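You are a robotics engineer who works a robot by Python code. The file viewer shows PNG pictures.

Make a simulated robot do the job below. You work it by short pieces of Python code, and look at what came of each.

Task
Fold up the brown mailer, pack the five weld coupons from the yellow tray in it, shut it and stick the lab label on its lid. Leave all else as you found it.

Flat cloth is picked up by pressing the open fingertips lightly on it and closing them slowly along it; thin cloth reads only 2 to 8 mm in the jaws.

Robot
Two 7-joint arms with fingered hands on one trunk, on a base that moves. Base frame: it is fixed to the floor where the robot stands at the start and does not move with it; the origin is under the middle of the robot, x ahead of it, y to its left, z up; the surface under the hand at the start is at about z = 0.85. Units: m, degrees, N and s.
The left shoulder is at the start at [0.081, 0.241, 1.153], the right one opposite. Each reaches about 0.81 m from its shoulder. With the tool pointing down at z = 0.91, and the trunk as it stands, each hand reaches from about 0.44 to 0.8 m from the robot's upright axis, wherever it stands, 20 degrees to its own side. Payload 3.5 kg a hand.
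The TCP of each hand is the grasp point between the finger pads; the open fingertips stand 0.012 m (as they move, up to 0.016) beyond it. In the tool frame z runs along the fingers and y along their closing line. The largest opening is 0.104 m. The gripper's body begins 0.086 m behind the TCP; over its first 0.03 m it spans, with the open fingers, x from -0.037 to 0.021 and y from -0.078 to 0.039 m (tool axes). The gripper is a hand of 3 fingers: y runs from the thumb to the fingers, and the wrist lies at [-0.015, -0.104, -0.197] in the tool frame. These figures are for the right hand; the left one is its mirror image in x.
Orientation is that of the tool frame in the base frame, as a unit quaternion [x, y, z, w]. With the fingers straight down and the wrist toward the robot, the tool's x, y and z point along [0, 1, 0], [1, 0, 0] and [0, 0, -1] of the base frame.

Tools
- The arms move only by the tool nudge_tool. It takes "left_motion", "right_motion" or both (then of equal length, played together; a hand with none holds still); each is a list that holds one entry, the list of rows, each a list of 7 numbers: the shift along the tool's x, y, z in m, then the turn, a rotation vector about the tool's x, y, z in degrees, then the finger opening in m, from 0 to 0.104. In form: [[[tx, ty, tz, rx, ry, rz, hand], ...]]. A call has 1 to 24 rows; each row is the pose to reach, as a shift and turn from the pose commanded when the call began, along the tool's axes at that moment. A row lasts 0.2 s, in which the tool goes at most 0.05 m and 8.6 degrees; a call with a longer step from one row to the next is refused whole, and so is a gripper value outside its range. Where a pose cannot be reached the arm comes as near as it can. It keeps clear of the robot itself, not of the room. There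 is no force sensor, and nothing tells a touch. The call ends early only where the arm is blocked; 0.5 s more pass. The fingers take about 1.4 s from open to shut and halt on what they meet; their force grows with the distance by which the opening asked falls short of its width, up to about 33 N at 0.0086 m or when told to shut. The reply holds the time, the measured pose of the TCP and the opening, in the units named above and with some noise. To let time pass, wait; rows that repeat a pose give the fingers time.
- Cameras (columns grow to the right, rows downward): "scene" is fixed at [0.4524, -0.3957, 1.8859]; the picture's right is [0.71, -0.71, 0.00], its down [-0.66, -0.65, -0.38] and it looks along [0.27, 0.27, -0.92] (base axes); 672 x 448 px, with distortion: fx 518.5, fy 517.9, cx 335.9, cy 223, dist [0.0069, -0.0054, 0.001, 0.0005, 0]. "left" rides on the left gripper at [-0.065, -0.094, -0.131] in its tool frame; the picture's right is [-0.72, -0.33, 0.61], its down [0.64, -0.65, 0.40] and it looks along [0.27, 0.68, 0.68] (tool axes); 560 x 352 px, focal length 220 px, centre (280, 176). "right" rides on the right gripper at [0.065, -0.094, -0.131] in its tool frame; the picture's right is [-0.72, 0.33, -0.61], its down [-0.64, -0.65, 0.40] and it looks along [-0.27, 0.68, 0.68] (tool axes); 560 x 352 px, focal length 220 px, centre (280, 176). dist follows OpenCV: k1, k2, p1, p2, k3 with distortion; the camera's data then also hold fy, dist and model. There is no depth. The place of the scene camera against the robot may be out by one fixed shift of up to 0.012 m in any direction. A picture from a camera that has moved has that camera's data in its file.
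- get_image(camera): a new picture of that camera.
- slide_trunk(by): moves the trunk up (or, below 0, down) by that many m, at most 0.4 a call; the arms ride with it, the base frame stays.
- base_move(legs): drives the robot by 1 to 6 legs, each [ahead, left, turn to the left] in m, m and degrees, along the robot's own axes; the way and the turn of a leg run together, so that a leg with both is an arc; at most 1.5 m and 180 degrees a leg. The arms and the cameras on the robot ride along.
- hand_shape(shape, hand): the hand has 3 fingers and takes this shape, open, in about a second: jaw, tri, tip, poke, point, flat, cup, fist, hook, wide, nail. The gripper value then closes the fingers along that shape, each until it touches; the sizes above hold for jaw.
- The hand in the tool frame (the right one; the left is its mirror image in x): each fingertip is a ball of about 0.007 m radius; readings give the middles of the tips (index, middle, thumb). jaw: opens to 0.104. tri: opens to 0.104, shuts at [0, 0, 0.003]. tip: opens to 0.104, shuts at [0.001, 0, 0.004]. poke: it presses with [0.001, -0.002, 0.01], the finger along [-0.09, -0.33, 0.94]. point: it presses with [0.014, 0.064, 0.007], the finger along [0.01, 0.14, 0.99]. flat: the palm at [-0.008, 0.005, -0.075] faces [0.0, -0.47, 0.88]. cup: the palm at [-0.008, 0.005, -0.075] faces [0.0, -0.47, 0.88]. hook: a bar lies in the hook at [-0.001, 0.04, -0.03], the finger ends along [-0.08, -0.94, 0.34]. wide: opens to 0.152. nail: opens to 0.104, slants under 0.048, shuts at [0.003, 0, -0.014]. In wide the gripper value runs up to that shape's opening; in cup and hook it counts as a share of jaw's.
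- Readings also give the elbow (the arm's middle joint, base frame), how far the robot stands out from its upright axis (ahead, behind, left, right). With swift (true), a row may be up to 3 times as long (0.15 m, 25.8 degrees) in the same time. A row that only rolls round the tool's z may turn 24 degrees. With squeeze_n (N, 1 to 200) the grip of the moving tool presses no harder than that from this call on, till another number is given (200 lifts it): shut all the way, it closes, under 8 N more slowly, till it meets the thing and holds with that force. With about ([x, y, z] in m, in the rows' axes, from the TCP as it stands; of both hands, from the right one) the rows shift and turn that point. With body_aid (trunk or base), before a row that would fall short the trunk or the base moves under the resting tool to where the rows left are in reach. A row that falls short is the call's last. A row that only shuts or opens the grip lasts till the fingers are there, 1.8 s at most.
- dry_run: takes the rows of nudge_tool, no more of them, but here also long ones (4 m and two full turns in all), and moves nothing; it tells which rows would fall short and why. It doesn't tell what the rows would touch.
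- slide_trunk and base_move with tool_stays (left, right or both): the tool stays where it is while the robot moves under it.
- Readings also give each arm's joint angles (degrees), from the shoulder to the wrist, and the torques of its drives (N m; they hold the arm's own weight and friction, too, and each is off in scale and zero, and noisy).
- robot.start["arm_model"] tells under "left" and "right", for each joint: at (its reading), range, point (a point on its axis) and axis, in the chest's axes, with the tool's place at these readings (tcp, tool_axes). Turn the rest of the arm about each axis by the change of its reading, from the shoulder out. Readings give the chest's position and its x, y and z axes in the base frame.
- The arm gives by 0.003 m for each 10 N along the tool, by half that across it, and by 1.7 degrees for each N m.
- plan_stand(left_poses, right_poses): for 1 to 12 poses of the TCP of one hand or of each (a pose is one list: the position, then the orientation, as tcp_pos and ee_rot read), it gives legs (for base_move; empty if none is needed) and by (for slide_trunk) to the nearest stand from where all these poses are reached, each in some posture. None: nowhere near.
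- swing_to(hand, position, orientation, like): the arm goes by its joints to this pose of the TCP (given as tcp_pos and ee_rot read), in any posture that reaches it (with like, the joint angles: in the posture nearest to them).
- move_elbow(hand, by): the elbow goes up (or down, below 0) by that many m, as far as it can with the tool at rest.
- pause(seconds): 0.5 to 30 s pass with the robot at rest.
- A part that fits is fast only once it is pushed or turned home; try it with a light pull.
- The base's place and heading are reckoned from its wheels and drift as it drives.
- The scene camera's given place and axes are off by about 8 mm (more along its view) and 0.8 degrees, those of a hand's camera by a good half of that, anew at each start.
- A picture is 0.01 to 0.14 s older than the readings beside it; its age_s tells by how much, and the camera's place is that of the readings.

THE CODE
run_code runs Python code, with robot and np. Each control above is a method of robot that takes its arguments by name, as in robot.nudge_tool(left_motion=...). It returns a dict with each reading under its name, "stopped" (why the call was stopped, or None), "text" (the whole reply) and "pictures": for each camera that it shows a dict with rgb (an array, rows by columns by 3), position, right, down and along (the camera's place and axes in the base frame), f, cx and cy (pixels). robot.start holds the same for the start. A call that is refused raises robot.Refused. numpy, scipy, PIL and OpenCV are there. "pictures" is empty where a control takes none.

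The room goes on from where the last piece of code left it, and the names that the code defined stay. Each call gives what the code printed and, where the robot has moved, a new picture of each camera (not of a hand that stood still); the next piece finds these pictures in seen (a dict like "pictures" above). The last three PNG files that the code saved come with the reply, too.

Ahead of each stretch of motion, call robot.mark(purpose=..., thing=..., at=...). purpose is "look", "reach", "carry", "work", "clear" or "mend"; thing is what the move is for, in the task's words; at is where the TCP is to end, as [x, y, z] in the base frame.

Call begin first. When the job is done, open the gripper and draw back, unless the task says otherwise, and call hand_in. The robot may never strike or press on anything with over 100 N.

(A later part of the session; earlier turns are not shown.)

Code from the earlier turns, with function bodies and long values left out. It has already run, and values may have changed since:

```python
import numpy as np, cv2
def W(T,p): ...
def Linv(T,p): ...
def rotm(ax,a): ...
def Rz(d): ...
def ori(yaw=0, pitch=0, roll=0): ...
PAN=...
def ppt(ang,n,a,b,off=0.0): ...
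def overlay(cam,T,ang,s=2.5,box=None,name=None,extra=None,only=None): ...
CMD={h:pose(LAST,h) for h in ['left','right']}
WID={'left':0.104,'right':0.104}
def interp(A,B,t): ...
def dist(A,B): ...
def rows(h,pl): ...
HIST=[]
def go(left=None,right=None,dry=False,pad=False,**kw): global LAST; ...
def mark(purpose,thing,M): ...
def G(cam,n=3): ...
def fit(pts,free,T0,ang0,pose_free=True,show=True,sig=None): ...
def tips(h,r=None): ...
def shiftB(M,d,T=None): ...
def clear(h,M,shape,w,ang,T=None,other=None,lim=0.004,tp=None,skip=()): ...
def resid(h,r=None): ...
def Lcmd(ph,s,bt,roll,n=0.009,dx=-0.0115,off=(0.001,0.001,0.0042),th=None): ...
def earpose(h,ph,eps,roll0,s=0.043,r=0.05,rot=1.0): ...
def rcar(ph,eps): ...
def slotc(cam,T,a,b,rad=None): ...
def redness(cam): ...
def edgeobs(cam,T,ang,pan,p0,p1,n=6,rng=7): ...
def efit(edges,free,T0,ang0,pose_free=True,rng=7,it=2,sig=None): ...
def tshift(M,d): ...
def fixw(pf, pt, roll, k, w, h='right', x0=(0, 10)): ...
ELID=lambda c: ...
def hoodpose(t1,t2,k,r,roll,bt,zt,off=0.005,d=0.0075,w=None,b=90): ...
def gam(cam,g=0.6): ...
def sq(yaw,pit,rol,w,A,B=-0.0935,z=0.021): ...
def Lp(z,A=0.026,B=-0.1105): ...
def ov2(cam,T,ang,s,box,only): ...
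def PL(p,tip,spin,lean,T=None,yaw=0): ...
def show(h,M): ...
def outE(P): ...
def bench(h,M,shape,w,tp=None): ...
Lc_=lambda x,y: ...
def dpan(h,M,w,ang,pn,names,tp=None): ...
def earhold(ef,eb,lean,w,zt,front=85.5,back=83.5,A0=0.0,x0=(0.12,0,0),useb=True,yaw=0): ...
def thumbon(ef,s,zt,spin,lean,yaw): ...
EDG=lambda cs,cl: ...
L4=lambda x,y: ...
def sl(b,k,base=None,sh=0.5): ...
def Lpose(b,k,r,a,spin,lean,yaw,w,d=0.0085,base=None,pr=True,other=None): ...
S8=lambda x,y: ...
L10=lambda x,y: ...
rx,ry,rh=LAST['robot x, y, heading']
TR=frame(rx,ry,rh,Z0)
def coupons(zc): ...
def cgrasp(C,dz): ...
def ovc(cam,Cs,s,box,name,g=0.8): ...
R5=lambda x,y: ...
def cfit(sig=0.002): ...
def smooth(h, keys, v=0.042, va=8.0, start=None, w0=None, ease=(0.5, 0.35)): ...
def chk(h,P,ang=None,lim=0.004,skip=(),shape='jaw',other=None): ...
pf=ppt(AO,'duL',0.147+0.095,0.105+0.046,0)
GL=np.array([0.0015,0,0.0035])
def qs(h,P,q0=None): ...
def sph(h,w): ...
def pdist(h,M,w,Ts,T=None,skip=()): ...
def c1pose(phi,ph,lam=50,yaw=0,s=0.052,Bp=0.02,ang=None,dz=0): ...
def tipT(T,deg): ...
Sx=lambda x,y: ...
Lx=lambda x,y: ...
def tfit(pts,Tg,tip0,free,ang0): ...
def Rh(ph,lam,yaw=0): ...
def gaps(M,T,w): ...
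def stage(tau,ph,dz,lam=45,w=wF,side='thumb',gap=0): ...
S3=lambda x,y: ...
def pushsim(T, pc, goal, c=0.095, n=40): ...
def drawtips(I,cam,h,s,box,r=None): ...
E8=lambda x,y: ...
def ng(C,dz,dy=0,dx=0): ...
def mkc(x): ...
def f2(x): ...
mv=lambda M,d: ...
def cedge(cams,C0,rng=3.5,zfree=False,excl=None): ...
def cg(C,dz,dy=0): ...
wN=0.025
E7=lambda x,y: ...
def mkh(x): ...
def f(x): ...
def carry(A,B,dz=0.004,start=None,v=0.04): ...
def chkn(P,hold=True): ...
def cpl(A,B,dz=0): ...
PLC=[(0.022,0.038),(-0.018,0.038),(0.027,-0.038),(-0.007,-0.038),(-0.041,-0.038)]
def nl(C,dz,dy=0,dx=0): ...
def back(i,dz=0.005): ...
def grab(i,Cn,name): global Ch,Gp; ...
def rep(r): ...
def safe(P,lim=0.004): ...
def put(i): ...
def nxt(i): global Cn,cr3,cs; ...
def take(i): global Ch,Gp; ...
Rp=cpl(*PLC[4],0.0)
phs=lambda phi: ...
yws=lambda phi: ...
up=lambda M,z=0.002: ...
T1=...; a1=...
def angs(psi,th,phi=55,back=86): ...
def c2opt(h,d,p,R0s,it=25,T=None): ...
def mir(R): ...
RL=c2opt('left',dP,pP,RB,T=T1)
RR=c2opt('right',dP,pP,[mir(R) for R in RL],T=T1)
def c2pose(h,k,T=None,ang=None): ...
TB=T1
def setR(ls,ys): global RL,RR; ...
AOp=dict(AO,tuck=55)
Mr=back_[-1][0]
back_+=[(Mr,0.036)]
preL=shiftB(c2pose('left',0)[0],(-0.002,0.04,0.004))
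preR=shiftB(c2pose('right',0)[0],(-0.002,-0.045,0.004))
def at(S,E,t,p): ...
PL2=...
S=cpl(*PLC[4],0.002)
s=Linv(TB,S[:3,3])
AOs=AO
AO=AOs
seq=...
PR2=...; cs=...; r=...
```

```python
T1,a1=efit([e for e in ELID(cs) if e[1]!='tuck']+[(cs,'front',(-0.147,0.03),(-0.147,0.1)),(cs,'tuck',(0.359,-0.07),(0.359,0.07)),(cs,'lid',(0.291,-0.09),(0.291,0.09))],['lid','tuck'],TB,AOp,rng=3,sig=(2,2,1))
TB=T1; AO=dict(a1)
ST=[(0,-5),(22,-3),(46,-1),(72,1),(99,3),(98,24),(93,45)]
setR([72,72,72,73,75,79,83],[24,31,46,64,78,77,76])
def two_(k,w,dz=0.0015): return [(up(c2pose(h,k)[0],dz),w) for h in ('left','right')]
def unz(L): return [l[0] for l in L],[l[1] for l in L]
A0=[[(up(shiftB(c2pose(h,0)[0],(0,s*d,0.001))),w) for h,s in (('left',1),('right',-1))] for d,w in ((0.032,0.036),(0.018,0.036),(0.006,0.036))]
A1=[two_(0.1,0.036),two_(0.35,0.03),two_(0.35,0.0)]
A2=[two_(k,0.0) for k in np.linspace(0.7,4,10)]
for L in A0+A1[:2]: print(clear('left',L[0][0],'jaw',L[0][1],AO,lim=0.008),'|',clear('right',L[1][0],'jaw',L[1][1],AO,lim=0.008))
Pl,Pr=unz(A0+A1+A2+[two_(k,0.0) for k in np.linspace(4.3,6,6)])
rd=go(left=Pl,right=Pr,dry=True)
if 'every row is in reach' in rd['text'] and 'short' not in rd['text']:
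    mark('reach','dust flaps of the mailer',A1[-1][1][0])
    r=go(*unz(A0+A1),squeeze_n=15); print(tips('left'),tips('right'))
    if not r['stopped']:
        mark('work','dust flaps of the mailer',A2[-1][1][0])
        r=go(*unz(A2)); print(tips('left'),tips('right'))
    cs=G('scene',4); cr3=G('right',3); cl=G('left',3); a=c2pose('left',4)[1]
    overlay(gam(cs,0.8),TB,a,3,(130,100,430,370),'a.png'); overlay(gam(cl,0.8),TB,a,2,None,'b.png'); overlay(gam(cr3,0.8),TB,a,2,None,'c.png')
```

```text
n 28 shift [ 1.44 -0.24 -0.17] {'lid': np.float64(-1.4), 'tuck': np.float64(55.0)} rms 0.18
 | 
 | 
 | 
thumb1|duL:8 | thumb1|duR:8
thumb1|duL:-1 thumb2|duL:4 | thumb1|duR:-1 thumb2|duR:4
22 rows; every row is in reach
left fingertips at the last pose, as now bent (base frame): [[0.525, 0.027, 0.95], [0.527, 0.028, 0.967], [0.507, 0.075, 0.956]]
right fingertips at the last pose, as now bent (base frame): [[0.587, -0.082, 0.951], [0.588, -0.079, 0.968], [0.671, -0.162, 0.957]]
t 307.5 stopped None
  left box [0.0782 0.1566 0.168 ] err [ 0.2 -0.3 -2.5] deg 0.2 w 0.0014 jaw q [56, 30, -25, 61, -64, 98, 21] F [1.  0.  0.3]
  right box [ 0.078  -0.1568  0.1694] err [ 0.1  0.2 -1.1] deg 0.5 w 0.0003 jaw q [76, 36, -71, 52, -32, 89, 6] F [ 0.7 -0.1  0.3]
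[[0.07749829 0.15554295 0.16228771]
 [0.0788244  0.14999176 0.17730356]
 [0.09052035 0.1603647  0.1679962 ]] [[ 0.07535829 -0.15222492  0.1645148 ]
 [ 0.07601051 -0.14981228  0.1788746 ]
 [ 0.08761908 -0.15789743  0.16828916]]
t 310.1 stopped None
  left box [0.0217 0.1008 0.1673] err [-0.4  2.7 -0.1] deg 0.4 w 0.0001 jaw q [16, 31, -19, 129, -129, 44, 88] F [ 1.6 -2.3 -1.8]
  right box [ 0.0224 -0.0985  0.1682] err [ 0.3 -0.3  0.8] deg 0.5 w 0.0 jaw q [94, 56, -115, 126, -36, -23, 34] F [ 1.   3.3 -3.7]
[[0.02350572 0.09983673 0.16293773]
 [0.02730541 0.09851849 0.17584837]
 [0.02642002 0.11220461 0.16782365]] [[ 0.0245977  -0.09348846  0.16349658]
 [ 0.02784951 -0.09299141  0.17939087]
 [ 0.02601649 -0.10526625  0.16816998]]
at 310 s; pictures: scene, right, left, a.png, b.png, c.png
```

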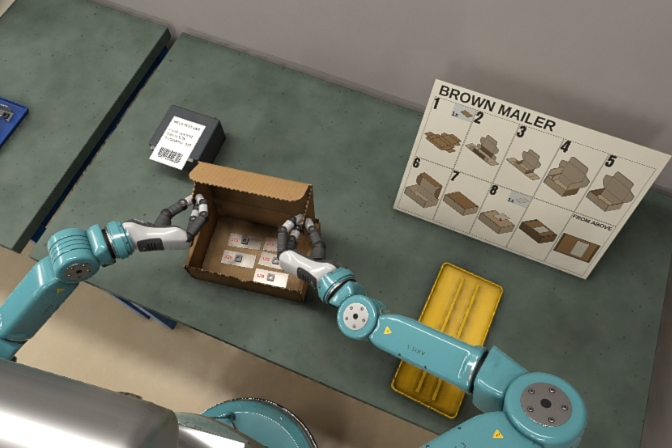

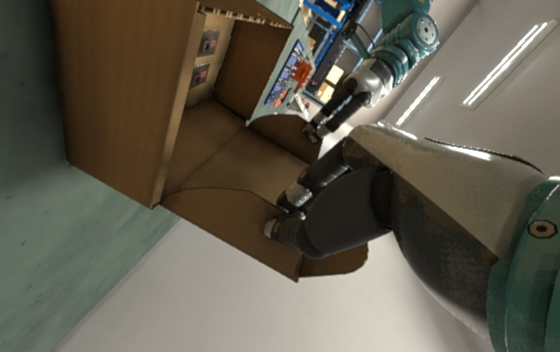

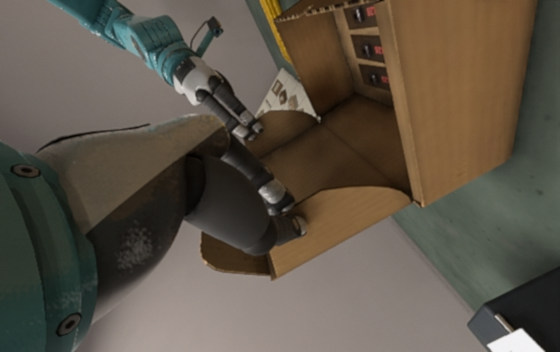

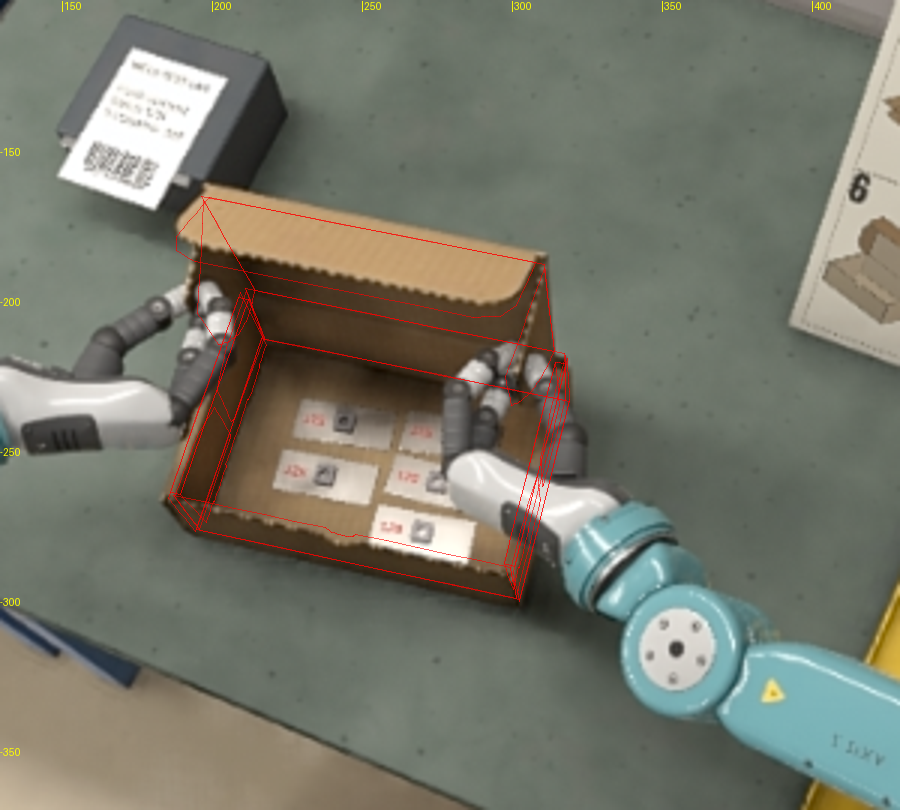

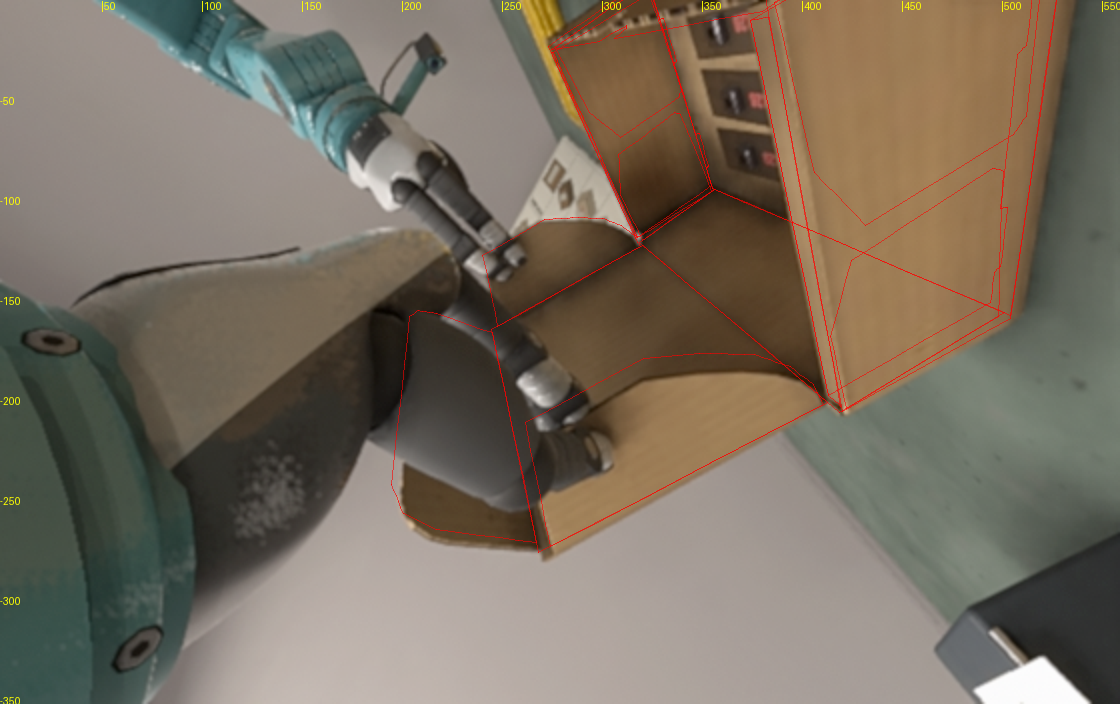

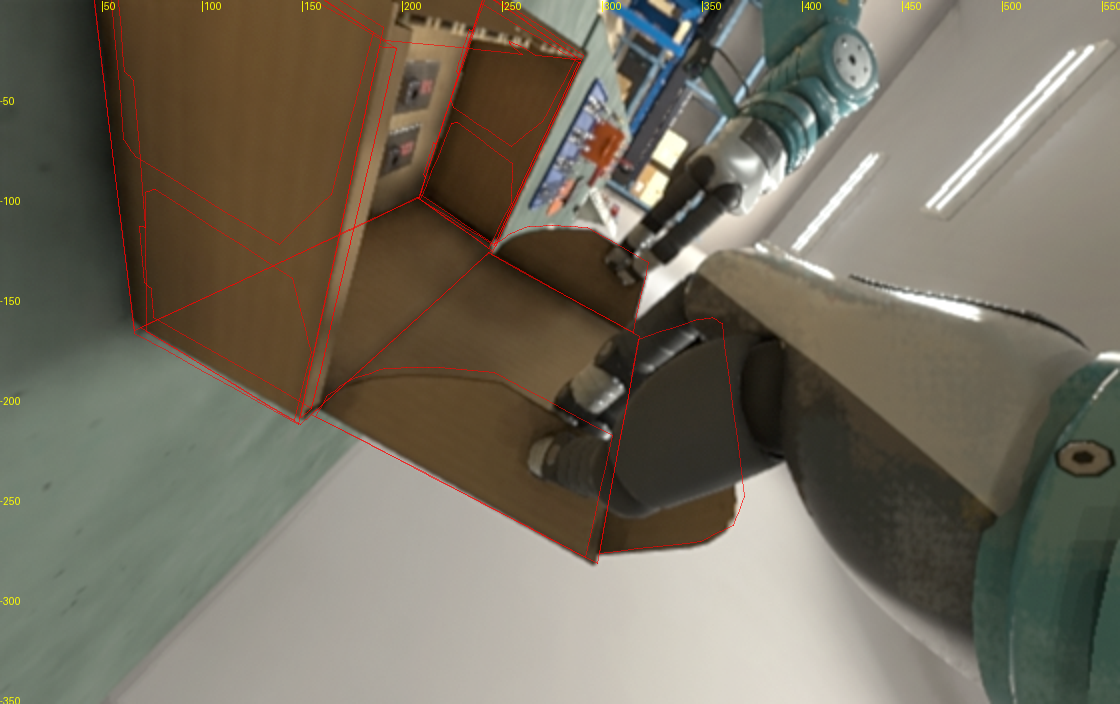

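```python
def two2(k,w,ol=-0.006,orr=0.0015,dz=0.0015,da=0): return [(shiftB(c2pose(h,k)[0],(da,o,dz)),w) for h,o in (('left',ol),('right',orr))]
A3=[two2(4.05,0.0)]+[two2(k,0.0,ol=-0.006,orr=0.0015) for k in np.linspace(4.25,6,8)]
Pl,Pr=unz(A3); rd=go(left=Pl,right=Pr,dry=True)
if 'every row is in reach' in rd['text'] and 'short' not in rd['text']:
    mark('work','lid of the mailer',A3[-1][1][0])
    r=go(Pl,Pr); print(tips('left'),tips('right'))
    cs=G('scene',4); cr3=G('right',3); cl=G('left',3); a=c2pose('left',6)[1]
    overlay(gam(cs,0.8),TB,a,3,(130,100,430,370),'a.png'); overlay(gam(cl,0.7),TB,a,2,None,'b.png'); overlay(gam(cr3,0.7),TB,a,2,None,'c.png')
```

```text
9 rows; every row is in reach
left fingertips at the last pose, as now bent (base frame): [[0.519, 0.045, 0.952], [0.521, 0.045, 0.966], [0.515, 0.056, 0.957]]
right fingertips at the last pose, as now bent (base frame): [[0.626, -0.116, 0.953], [0.626, -0.115, 0.969], [0.634, -0.125, 0.957]]
t 312.4 stopped None
  left box [-0.0267  0.0971  0.1081] err [-0.5 -0.3  1. ] deg 0.4 w 0.0001 jaw q [2, 39, -27, 127, -122, 17, 69] F [ 5.5 -5.6 -3.2]
  right box [-0.0267 -0.1023  0.1064] err [-0.5 -0.5 -0.7] deg 0.1 w 0.0008 jaw q [70, 59, -108, 125, -72, -29, 45] F [ 2.2  2.1 -3.7]
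[[-0.02440641  0.09585026  0.10405272]
 [-0.02215495  0.09566331  0.11788551]
 [-0.0218475   0.11007172  0.1090349 ]] [[-0.02350101 -0.09686954  0.10372748]
 [-0.02320157 -0.09680034  0.11708733]
 [-0.02256257 -0.10972404  0.10811738]]
at 312 s; pictures: scene, right, left, a.png, b.png, c.png
```

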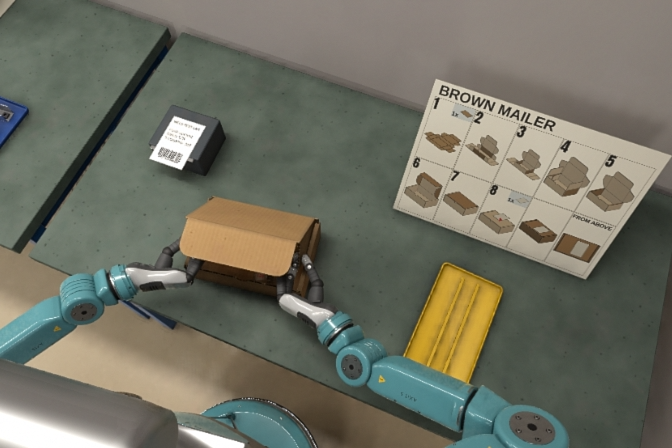

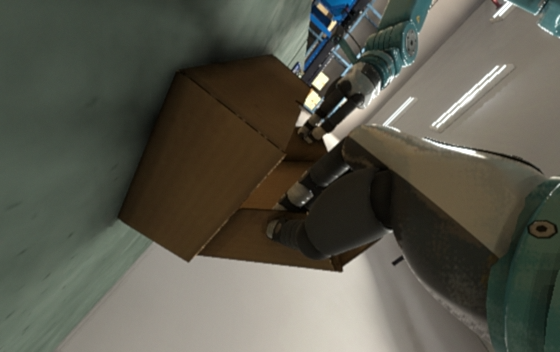

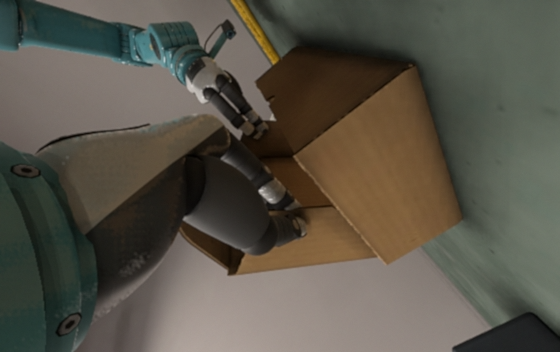

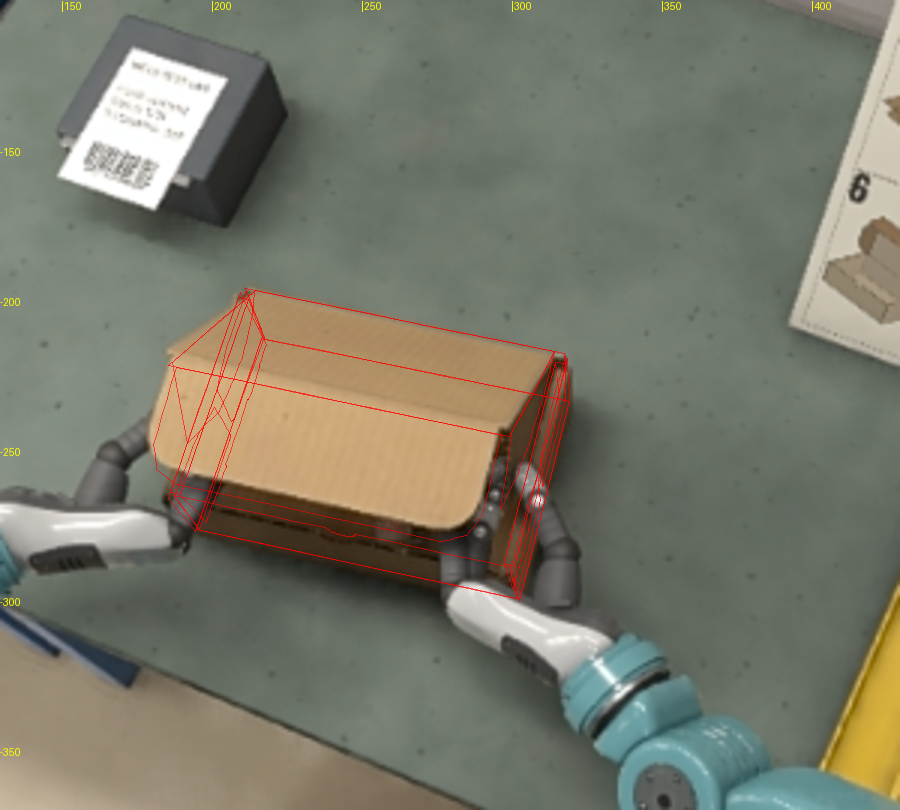

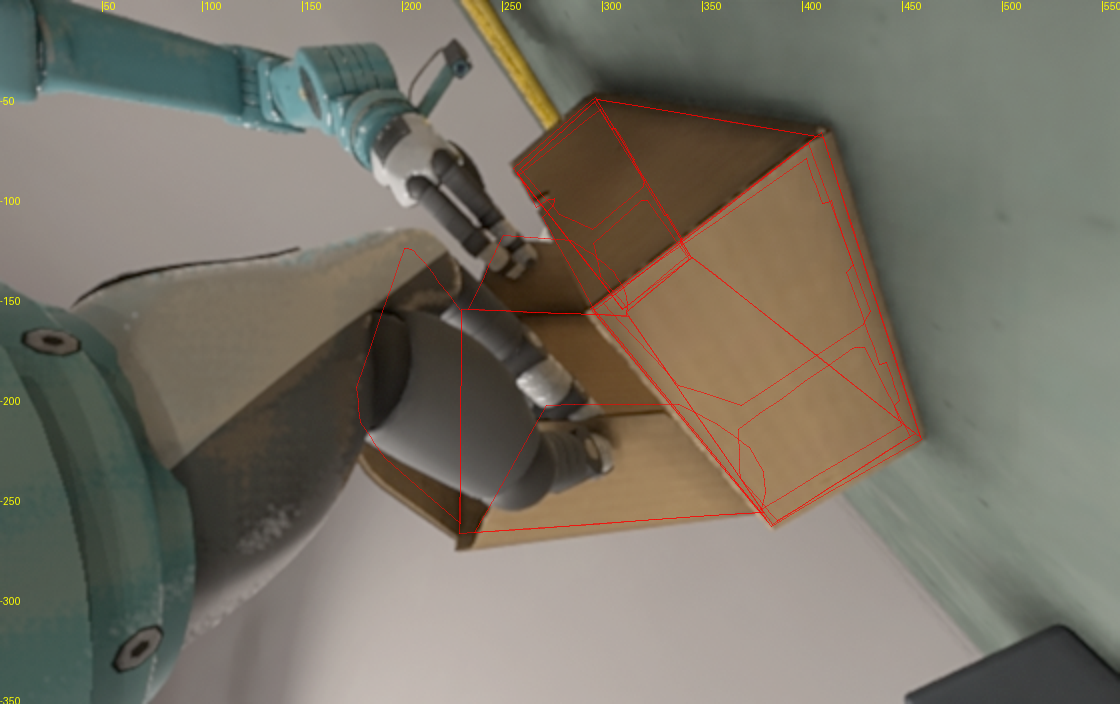

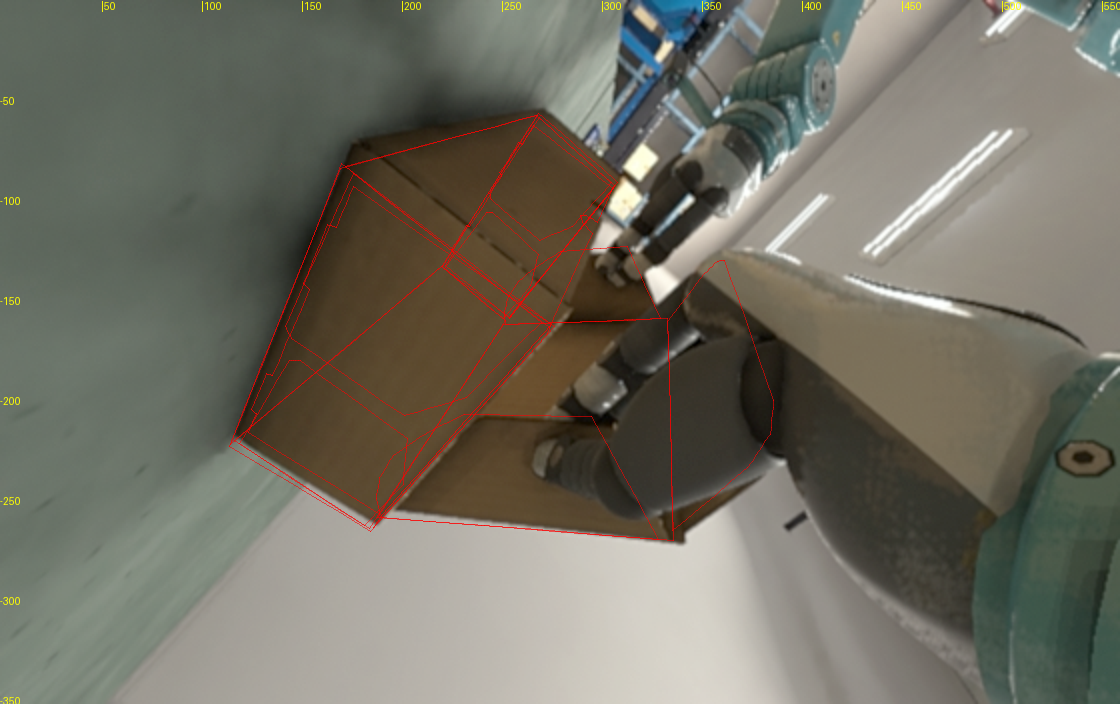

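```python
print(PAN['outL'],PAN['outR'],PAN['back'])
H2=lambda x,y:((x+0.5)/2-0.5,(y+0.5)/2-0.5)
a0=dict(c2pose('left',6)[1],duL=91,duR=91)
pts=[(cl,'outL',-0.074,0.1145,H2(826,130)),(cl,'outL',-0.074,0.188,H2(588,313)),(cl,'outL',0.074,0.188,H2(773,524)),(cl,'outL',0.074,0.1145,H2(922,437)),(cl,'lid',0.291,0.105,H2(459,547)),
     (cr3,'outR',-0.074,-0.1145,H2(356,142)),(cr3,'outR',-0.074,-0.188,H2(570,313)),(cr3,'outR',0.074,-0.188,H2(380,522)),(cr3,'outR',0.074,-0.1145,H2(238,435)),(cr3,'lid',0.291,-0.105,H2(682,540)),
     (cs,'lid',0.291,0.105,S3(168,351)),(cs,'lid',0.291,-0.105,S3(509,430)),(cs,'lid',0.147,0.105,S3(252,291)),(cs,'lid',0.147,-0.105,S3(556,355))]
T1,a1=fit(pts,['back','lid'],TB,a0)
T1,a1=efit([(cs,'tuck',(0.359,-0.07),(0.359,0.07))],['tuck'],T1,a1,pose_free=False,rng=6)
print(Linv(TR,T1[:3,3]),np.degrees(np.arctan2(T1[1,0],T1[0,0]))-rh,'theta',a1['lid']+a1['back']-90)
TB=T1; AO=dict(a1)
overlay(gam(cs,0.8),TB,AO,3,(130,100,430,370),'a.png')
def Rab(el,yaw,s):
    # hand pointing along +A, el degrees down, turned by yaw toward the middle; thumb on the outer side
    R=Rz(-s*yaw)@rotm([0,1,0],np.radians(el-90))@ori(-90*s); return R
def MP(p,R,tip=(0,0,0)):
    M=np.eye(4); M[:3,:3]=R; M[:3,3]=np.array(p)-R@np.asarray(tip,float); return TB@M
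print(np.round(Rab(7,14,1),2),np.round(TB[:3,:3].T@CMD['left'][:3,:3],2))
print(np.round(Linv(TB,CMD['left'][:3,3]),4),np.round(Linv(TB,CMD['right'][:3,3]),4),np.round(ppt(AO,'back',0.135,0,-0.0015),4),np.round(ppt(AO,'duL',0.262,0.169),4),np.round(ppt(AO,'tuck',0.359,0),4),np.round(ppt(AO,'tuck',0.291,0),4))
```

```text
('base', (0, 0.1145), (1, 0, 0), [(-0.0755, 0.1145), (0.0755, 0.1145), (0.0755, 0.188), (-0.0755, 0.188)]) ('base', (0, -0.1145), (-1, 0, 0), [(-0.0755, -0.1145), (0.0755, -0.1145), (0.0755, -0.188), (-0.0755, -0.188)]) ('base', (0.074, 0), (0, -1, 0), [(0.074, -0.112), (0.074, 0.112), (0.147, 0.112), (0.147, -0.112)])
shift [-5.   2.3 -1. ] {'back': np.float64(84.0), 'lid': np.float64(48.4)} res [[1.9, -0.5], [1.3, -1.1], [-1.8, 0.0], [-0.4, -0.9], [0.2, 0.8], [0.4, 1.3], [-1.4, -1.8], [-0.8, -0.1], [-1.3, -0.1], [-1.1, 0.6], [-1.2, 1.6], [-1.3, 0.9], [0.7, 0.1], [-1.3, 0.8]]
n 1 shift [0. 0. 0.] {'tuck': np.float64(41.2)} rms 0.0
[0.47113996 0.00838063 0.        ] 0.38214864954385064 theta 42.363393779241534
[[ 0.12 -0.24  0.96]
 [-0.03 -0.97 -0.24]
 [ 0.99  0.   -0.12]] [[ 0.12 -0.22  0.97]
 [-0.03 -0.97 -0.22]
 [ 0.99 -0.   -0.12]]
[-0.0229  0.0947  0.1071] [-0.0194 -0.1044  0.1071] [0.0819 0.     0.0618] [-0.0431  0.1039  0.1157] [-0.083   0.      0.1879] [-0.0154  0.      0.1802]
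at 312 s; pictures: a.png
```

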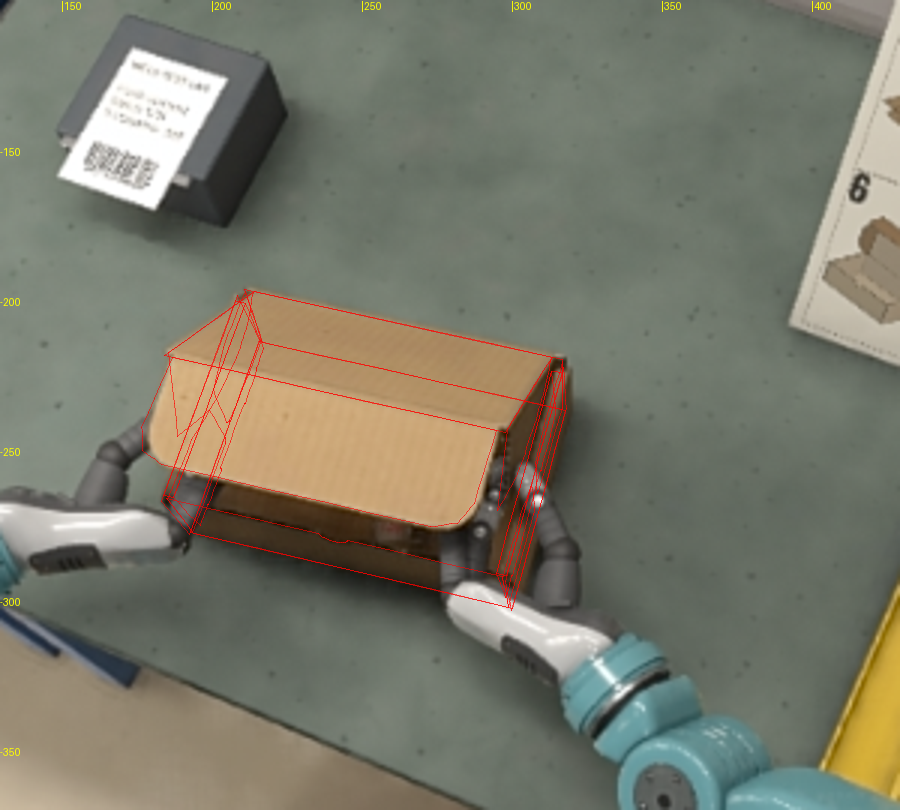

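```python
AO['tuck']=54
def outp(h):
    s=1 if h=='left' else -1; S=CMD[h]
    return [(MP((-0.045,s*0.104,0.110),Rab(8,20,s)),0.028),(MP((-0.068,s*0.112,0.112),Rab(10,27,s)),0.028),(MP((-0.074,s*0.14,0.116),Rab(16,28,s)),0.028),(MP((-0.066,s*0.172,0.128),Rab(24,26,s)),0.028)]
for h in ('left','right'):
    print(h); chk(h,outp(h),lim=0.012)
Ml=shiftB(CMD['left'],(-0.001,0.005,0.001)); Mr_=shiftB(CMD['right'],(-0.001,0.001,0.001))
mark('clear','dust flaps of the mailer',Mr_)
r=go(left=[(Ml,0.0),(Ml,0.026)],right=[(Mr_,0.0),(Mr_,0.026)])
cs=G('scene',4); cr3=G('right',3); cl=G('left',3); print(tips('left'),tips('right'))
overlay(gam(cs,0.8),TB,AO,3,(130,100,430,370),'a.png'); overlay(gam(cl,0.7),TB,AO,2,None,'b.png'); overlay(gam(cr3,0.7),TB,AO,2,None,'c.png')
```

```text
left
0 [-0.045  0.104  0.11 ] 0.028 16 thumb1|duL:10
1 [-0.068  0.112  0.112] 0.028 15 
2 [-0.074  0.14   0.116] 0.028 14 
3 [-0.066  0.172  0.128] 0.028 13 
right
0 [-0.045 -0.104  0.11 ] 0.028 17 thumb1|duR:10
1 [-0.068 -0.112  0.112] 0.028 16 
2 [-0.074 -0.14   0.116] 0.028 14 
3 [-0.066 -0.172  0.128] 0.028 5 
t 314.2 stopped None
  left box [-0.0234  0.0993  0.1076] err [ 0.6 -0.3 -0.5] deg 0.1 w 0.0287 jaw q [2, 41, -27, 127, -121, 16, 69] F [ 5.2 -2.5 -1.4]
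  right box [-0.0198 -0.1045  0.1076] err [ 0.6 -1.  -0.5] deg 0.3 w 0.0276 jaw q [70, 59, -108, 125, -71, -29, 44] F [ 0.3 -0.1  0.4]
[[-0.02479306  0.07942146  0.10098537]
 [-0.02389002  0.07935199  0.11890992]
 [-0.01600643  0.11917712  0.10730224]] [[-0.02241192 -0.08338199  0.10098358]
 [-0.02076605 -0.08380719  0.11833784]
 [-0.01123877 -0.12425584  0.10846882]]
at 314 s; pictures: scene, right, left, a.png, b.png, c.png
```

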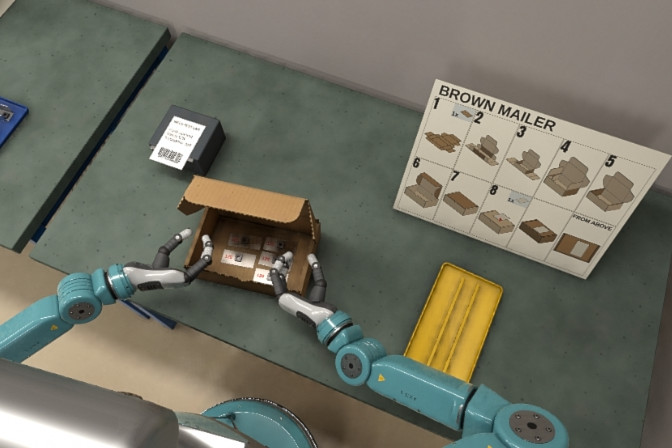

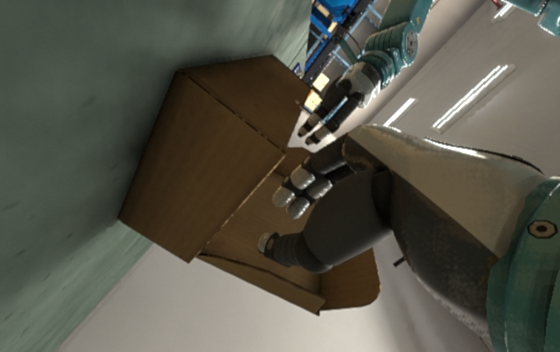

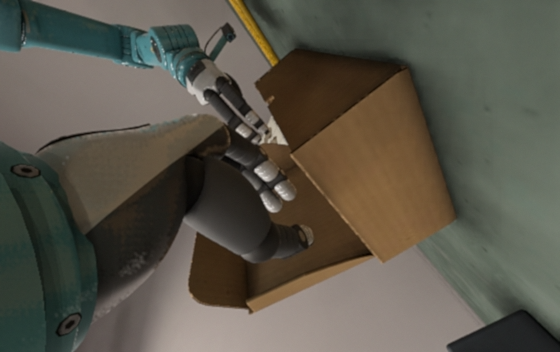

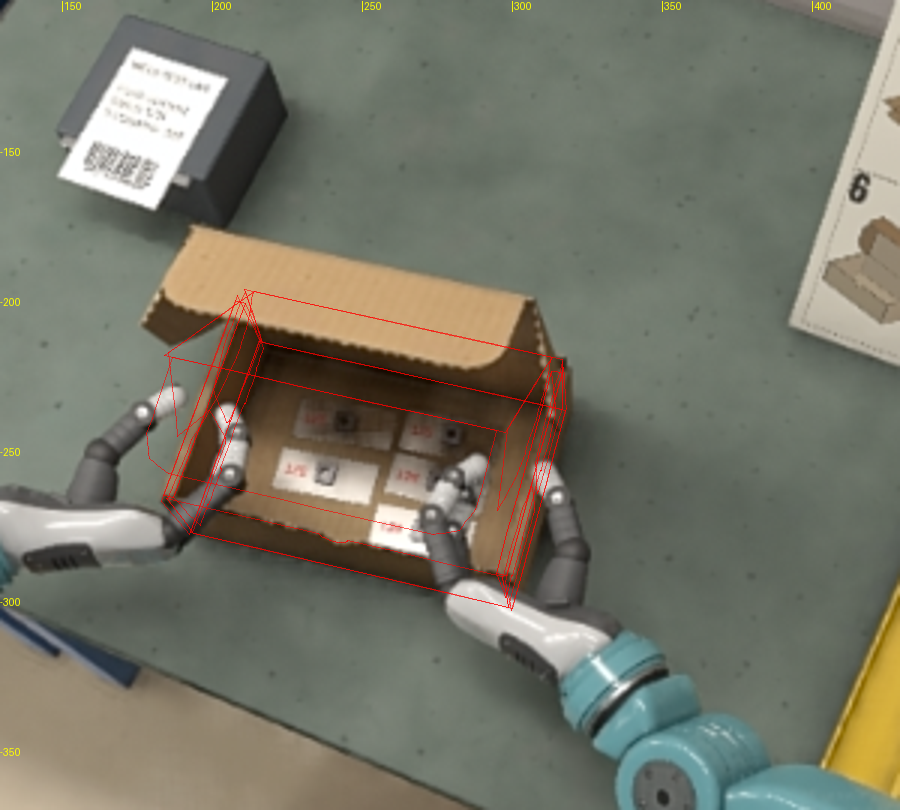

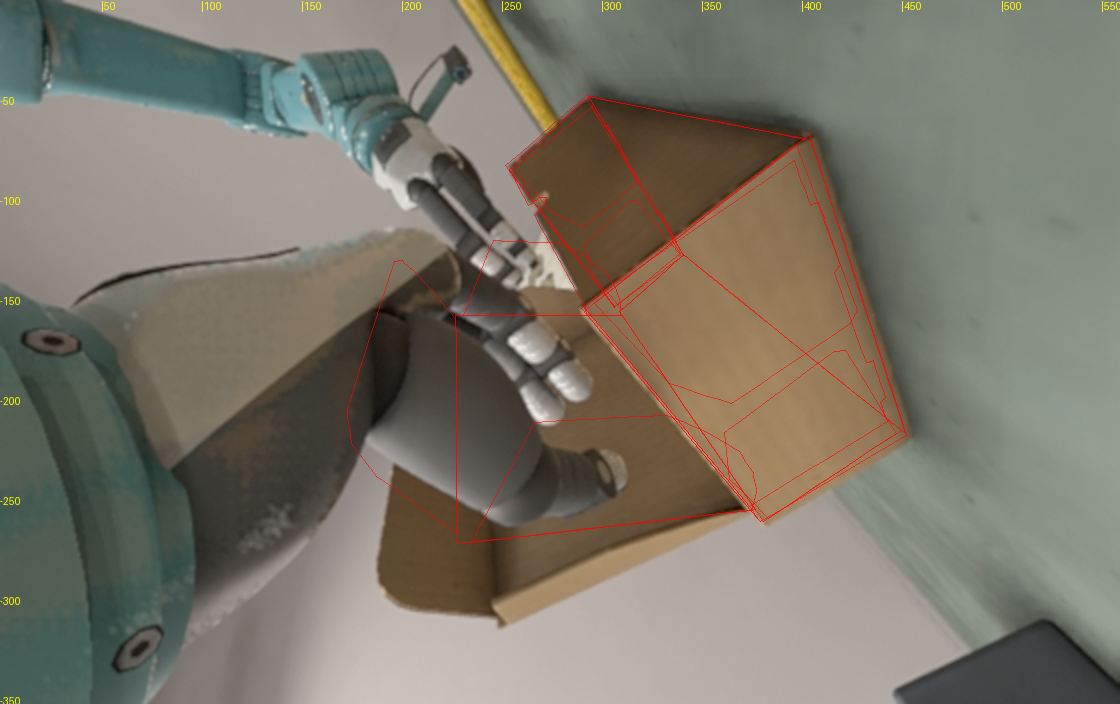

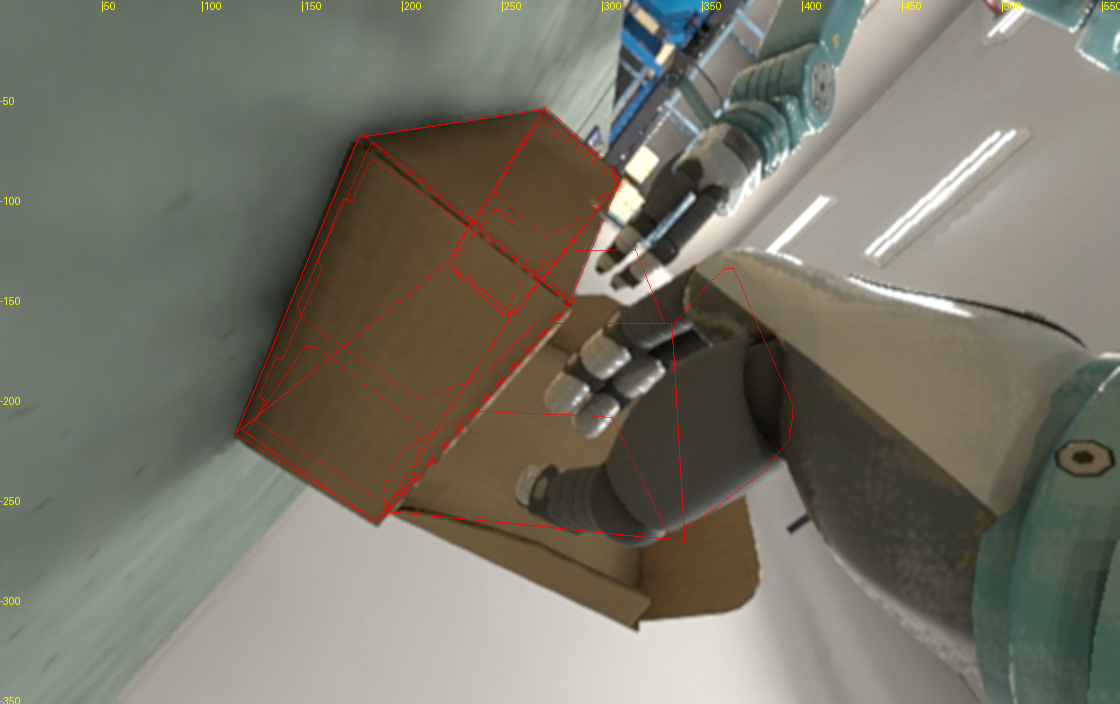

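```python
pts=[(cl,'lid',0.291,0.105,H2(499,627)),(cr3,'lid',0.291,-0.105,H2(637,630)),(cs,'lid',0.291,0.105,S3(193,226)),(cs,'lid',0.291,-0.105,S3(536,299)),
     (cs,'duL',0.262,0.169,S3(141,324)),(cs,'duL',0.21,0.169,S3(170,345)),(cl,'duL',0.262,0.169,H2(492,602)),(cr3,'duR',0.262,-0.169,H2(649,598)),(cr3,'duR',0.21,-0.169,H2(541,541)),
     (cr3,'tuck',0.353,-0.094,H2(752,598)),(cl,'tuck',0.353,0.094,H2(385,600)),
     (cl,'outL',-0.074,0.1145,H2(810,135)),(cl,'outL',-0.074,0.188,H2(581,307)),(cl,'outL',0.074,0.188,H2(765,522)),(cl,'outL',0.074,0.1145,H2(909,437)),
     (cr3,'outR',-0.074,-0.1145,H2(359,136)),(cr3,'outR',-0.074,-0.188,H2(572,305)),(cr3,'outR',0.074,-0.188,H2(378,522)),(cr3,'outR',0.074,-0.1145,H2(237,435))]
T1,a1=fit(pts,['lid','duL','duR','tuck'],TB,dict(AO,lid=20,duL=52,duR=52))
print(Linv(TR,T1[:3,3]),np.degrees(np.arctan2(T1[1,0],T1[0,0]))-rh,'theta',a1['lid']+a1['back']-90)
overlay(gam(cs,0.8),T1,a1,3,(130,100,430,370),'a.png'); overlay(gam(cl,0.7),T1,a1,2,None,'b.png'); overlay(gam(cr3,0.7),T1,a1,2,None,'c.png')
```

```text
shift [-0.7  0.2  0.3] {'lid': np.float64(16.1), 'duL': np.float64(70.5), 'duR': np.float64(71.1), 'tuck': np.float64(55.4)} res [[1.8, 1.6], [-1.4, 1.0], [-1.3, -0.1], [-1.1, -0.0], [0.1, 0.9], [-0.5, 0.8], [0.5, 0.1], [0.4, -0.4], [-2.1, 0.1], [0.3, 0.3], [-0.2, -0.6], [-0.6, 0.4], [0.4, 0.8], [-2.9, -0.8], [-1.3, -1.9], [-0.1, 0.4], [-0.2, -0.4], [1.6, -1.0], [0.5, -1.5]]
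[0.4704502 0.0085317 0.       ] 0.6610649389712151 theta 10.085963880065961
at 314 s; pictures: a.png, b.png, c.png
```

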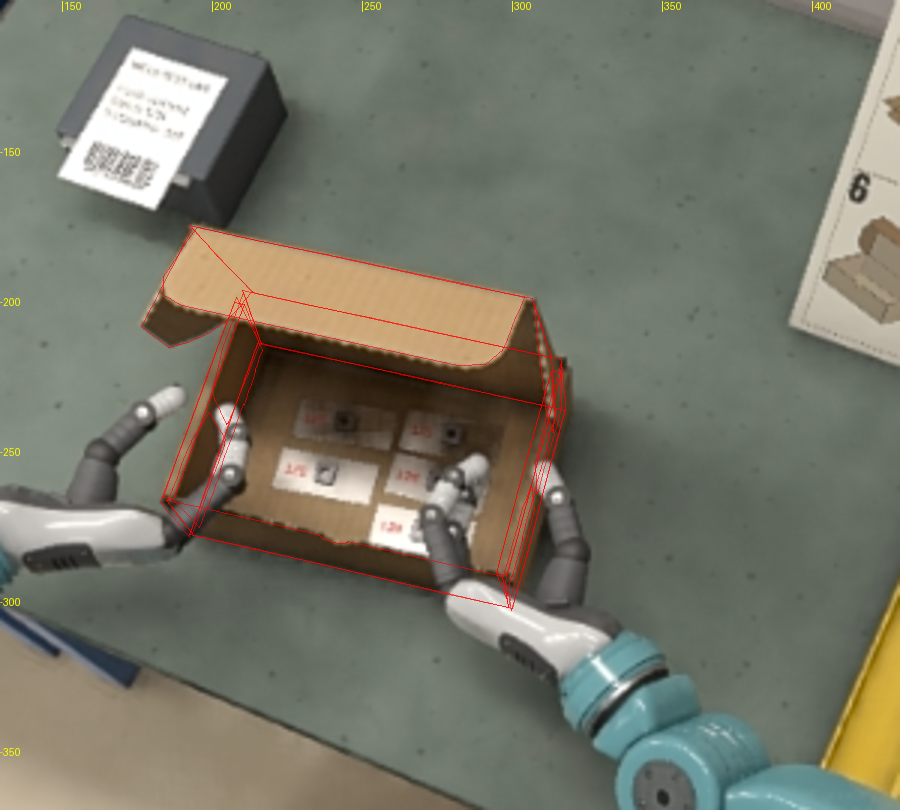

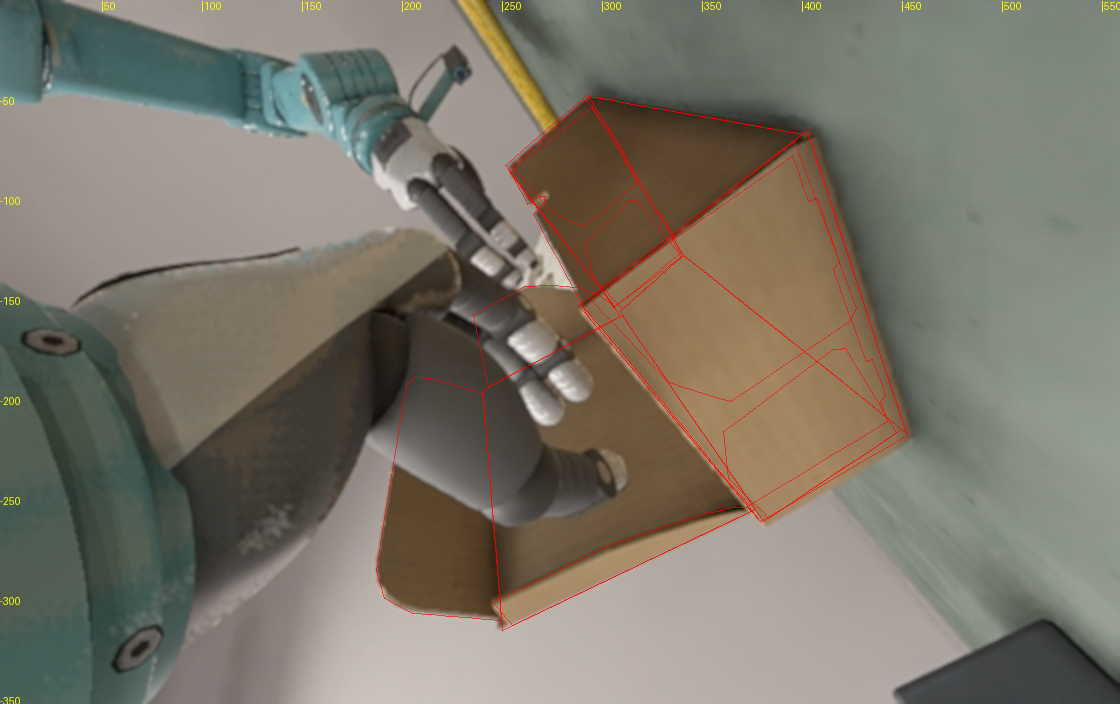

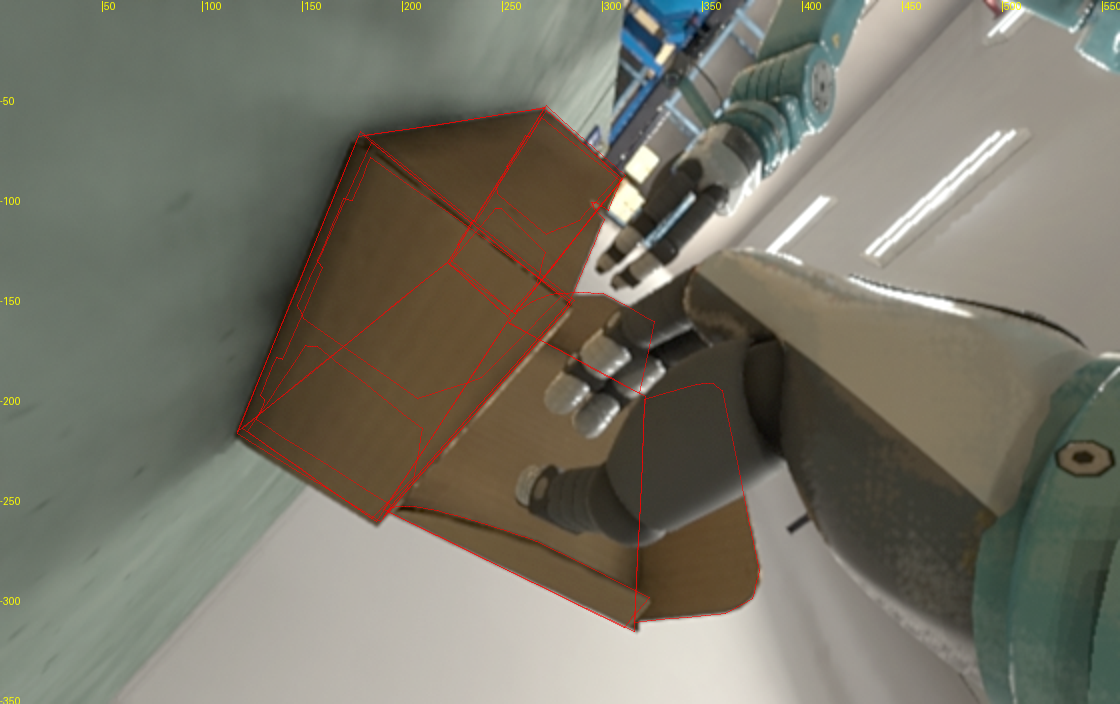

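```python
TB=T1; AO=dict(a1)
def angs(psi,th,phi=55,back=84.5): return dict(AO,back=back,lid=th+90-back,duL=psi,duR=psi,tuck=phi)
dP,pP=0.096,0.051
def fp(psi,th,k,w,dp=0,ol=0,orr=0,dz=0.001):
    o=[]
    for h,of in (('left',ol),('right',orr)):
        s=1 if h=='left' else -1; a=angs(psi,th); M=c2pose(h,k,ang=a)[0]; fl='duL' if s>0 else 'duR'
        e=ppt(a,fl,0.243,s*0.2)-ppt(a,fl,0.243,s*0.1); o.append((shiftB(M,e*10*dp+np.array([0,of,dz])),w))
    return o
B0=[fp(73,13,5.2,0.032,0.034,dz=-0.016),fp(71,10,4.4,0.032,0.028,dz=-0.002),fp(71,10,3.9,0.032,0.012),fp(71,10,3.7,0.032),fp(71,10,3.7,0.0)]
B1=[fp(79,8,3.8,0,ol=-0.001),fp(88,6,3.9,0,ol=-0.002),fp(97,6,4.0,0,ol=-0.003),fp(99,9,4.15,0,ol=-0.004)]+[fp(np.interp(t,[9,25,46],[99,98,93]),t,np.interp(t,[9,24,46],[4.15,5,6]),0,ol=np.interp(t,[25,46],[-0.004,-0.002])) for t in np.linspace(14,46,7)]
for L in B0[:4]: print(np.round(Linv(TB,L[0][0][:3,3]),3),clear('left',L[0][0],'jaw',L[0][1],AO,lim=0.012),'|',clear('right',L[1][0],'jaw',L[1][1],AO,lim=0.012))
Pl,Pr=unz(B0+B1); print([tuple(np.round(dist(a[0],b[0]),3).tolist()) for a,b in zip([(CMD['left'],0)]+Pl[:-1],Pl)])
rd=go(left=Pl,right=Pr,dry=True)
```

```text
[-0.023  0.131  0.132]  | 
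[-0.013  0.132  0.153]  | 
[0.002 0.126 0.159]  | 
[0.013 0.123 0.161]  | 
[(0.039, 3.2), (0.023, 3.298), (0.017, 2.059), (0.012, 2.828), (0.0, 0.0), (0.008, 1.414), (0.01, 1.414), (0.009, 1.414), (0.006, 0.618), (0.01, 1.168), (0.01, 1.246), (0.01, 1.215), (0.01, 1.0), (0.01, 1.0), (0.01, 1.0), (0.01, 1.0)]
16 rows; every row is in reach
left fingertips at the last pose, as now bent (base frame): [[0.518, 0.029, 0.947], [0.519, 0.03, 0.964], [0.505, 0.068, 0.953]]
right fingertips at the last pose, as now bent (base frame): [[0.607, -0.108, 0.948], [0.607, -0.108, 0.965], [0.637, -0.137, 0.955]]
at 314 s; pictures: scene
```

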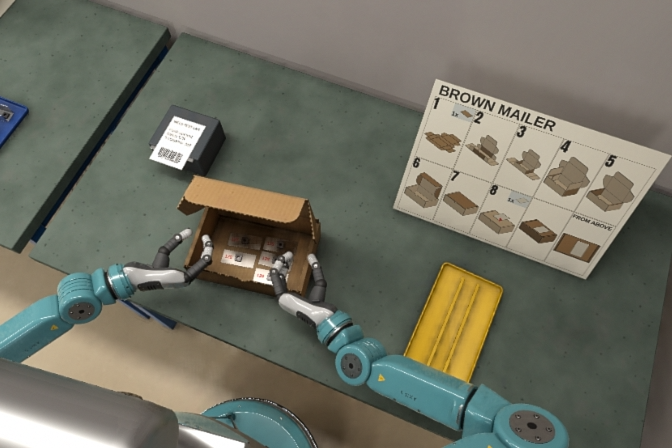

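```python
mark('mend','dust flaps of the mailer',B1[-1][1][0])
r=go(Pl,Pr,squeeze_n=15); print(tips('left'),tips('right'))
cs=G('scene',4); cr3=G('right',3); cl=G('left',3); a=angs(91,44)
overlay(gam(cs,0.8),TB,a,3,(130,100,430,370),'a.png'); overlay(gam(cl,0.7),TB,a,2,None,'b.png'); overlay(gam(cr3,0.7),TB,a,2,None,'c.png')
```

```text
t 320.0 stopped None
  left box [-0.0283  0.1031  0.1001] err [-1.3  1.9 -3.8] deg 0.2 w 0.0024 jaw q [4, 47, -32, 127, -123, 11, 74] F [ 3.3 -1.9 -2.1]
  right box [-0.0265 -0.1042  0.1052] err [ 0.5 -1.   1.3] deg 0.6 w 0.0 jaw q [71, 58, -112, 126, -71, -33, 43] F [ 0.9  2.2 -4.1]
[[-0.02818301  0.09792382  0.09475926]
 [-0.02498079  0.09924736  0.11034303]
 [-0.02395887  0.11086974  0.10112478]] [[-0.02396031 -0.1016452   0.09758517]
 [-0.02212393 -0.09966858  0.11525324]
 [-0.02100133 -0.11312466  0.10564473]]
at 320 s; pictures: scene, right, left, a.png, b.png, c.png
```

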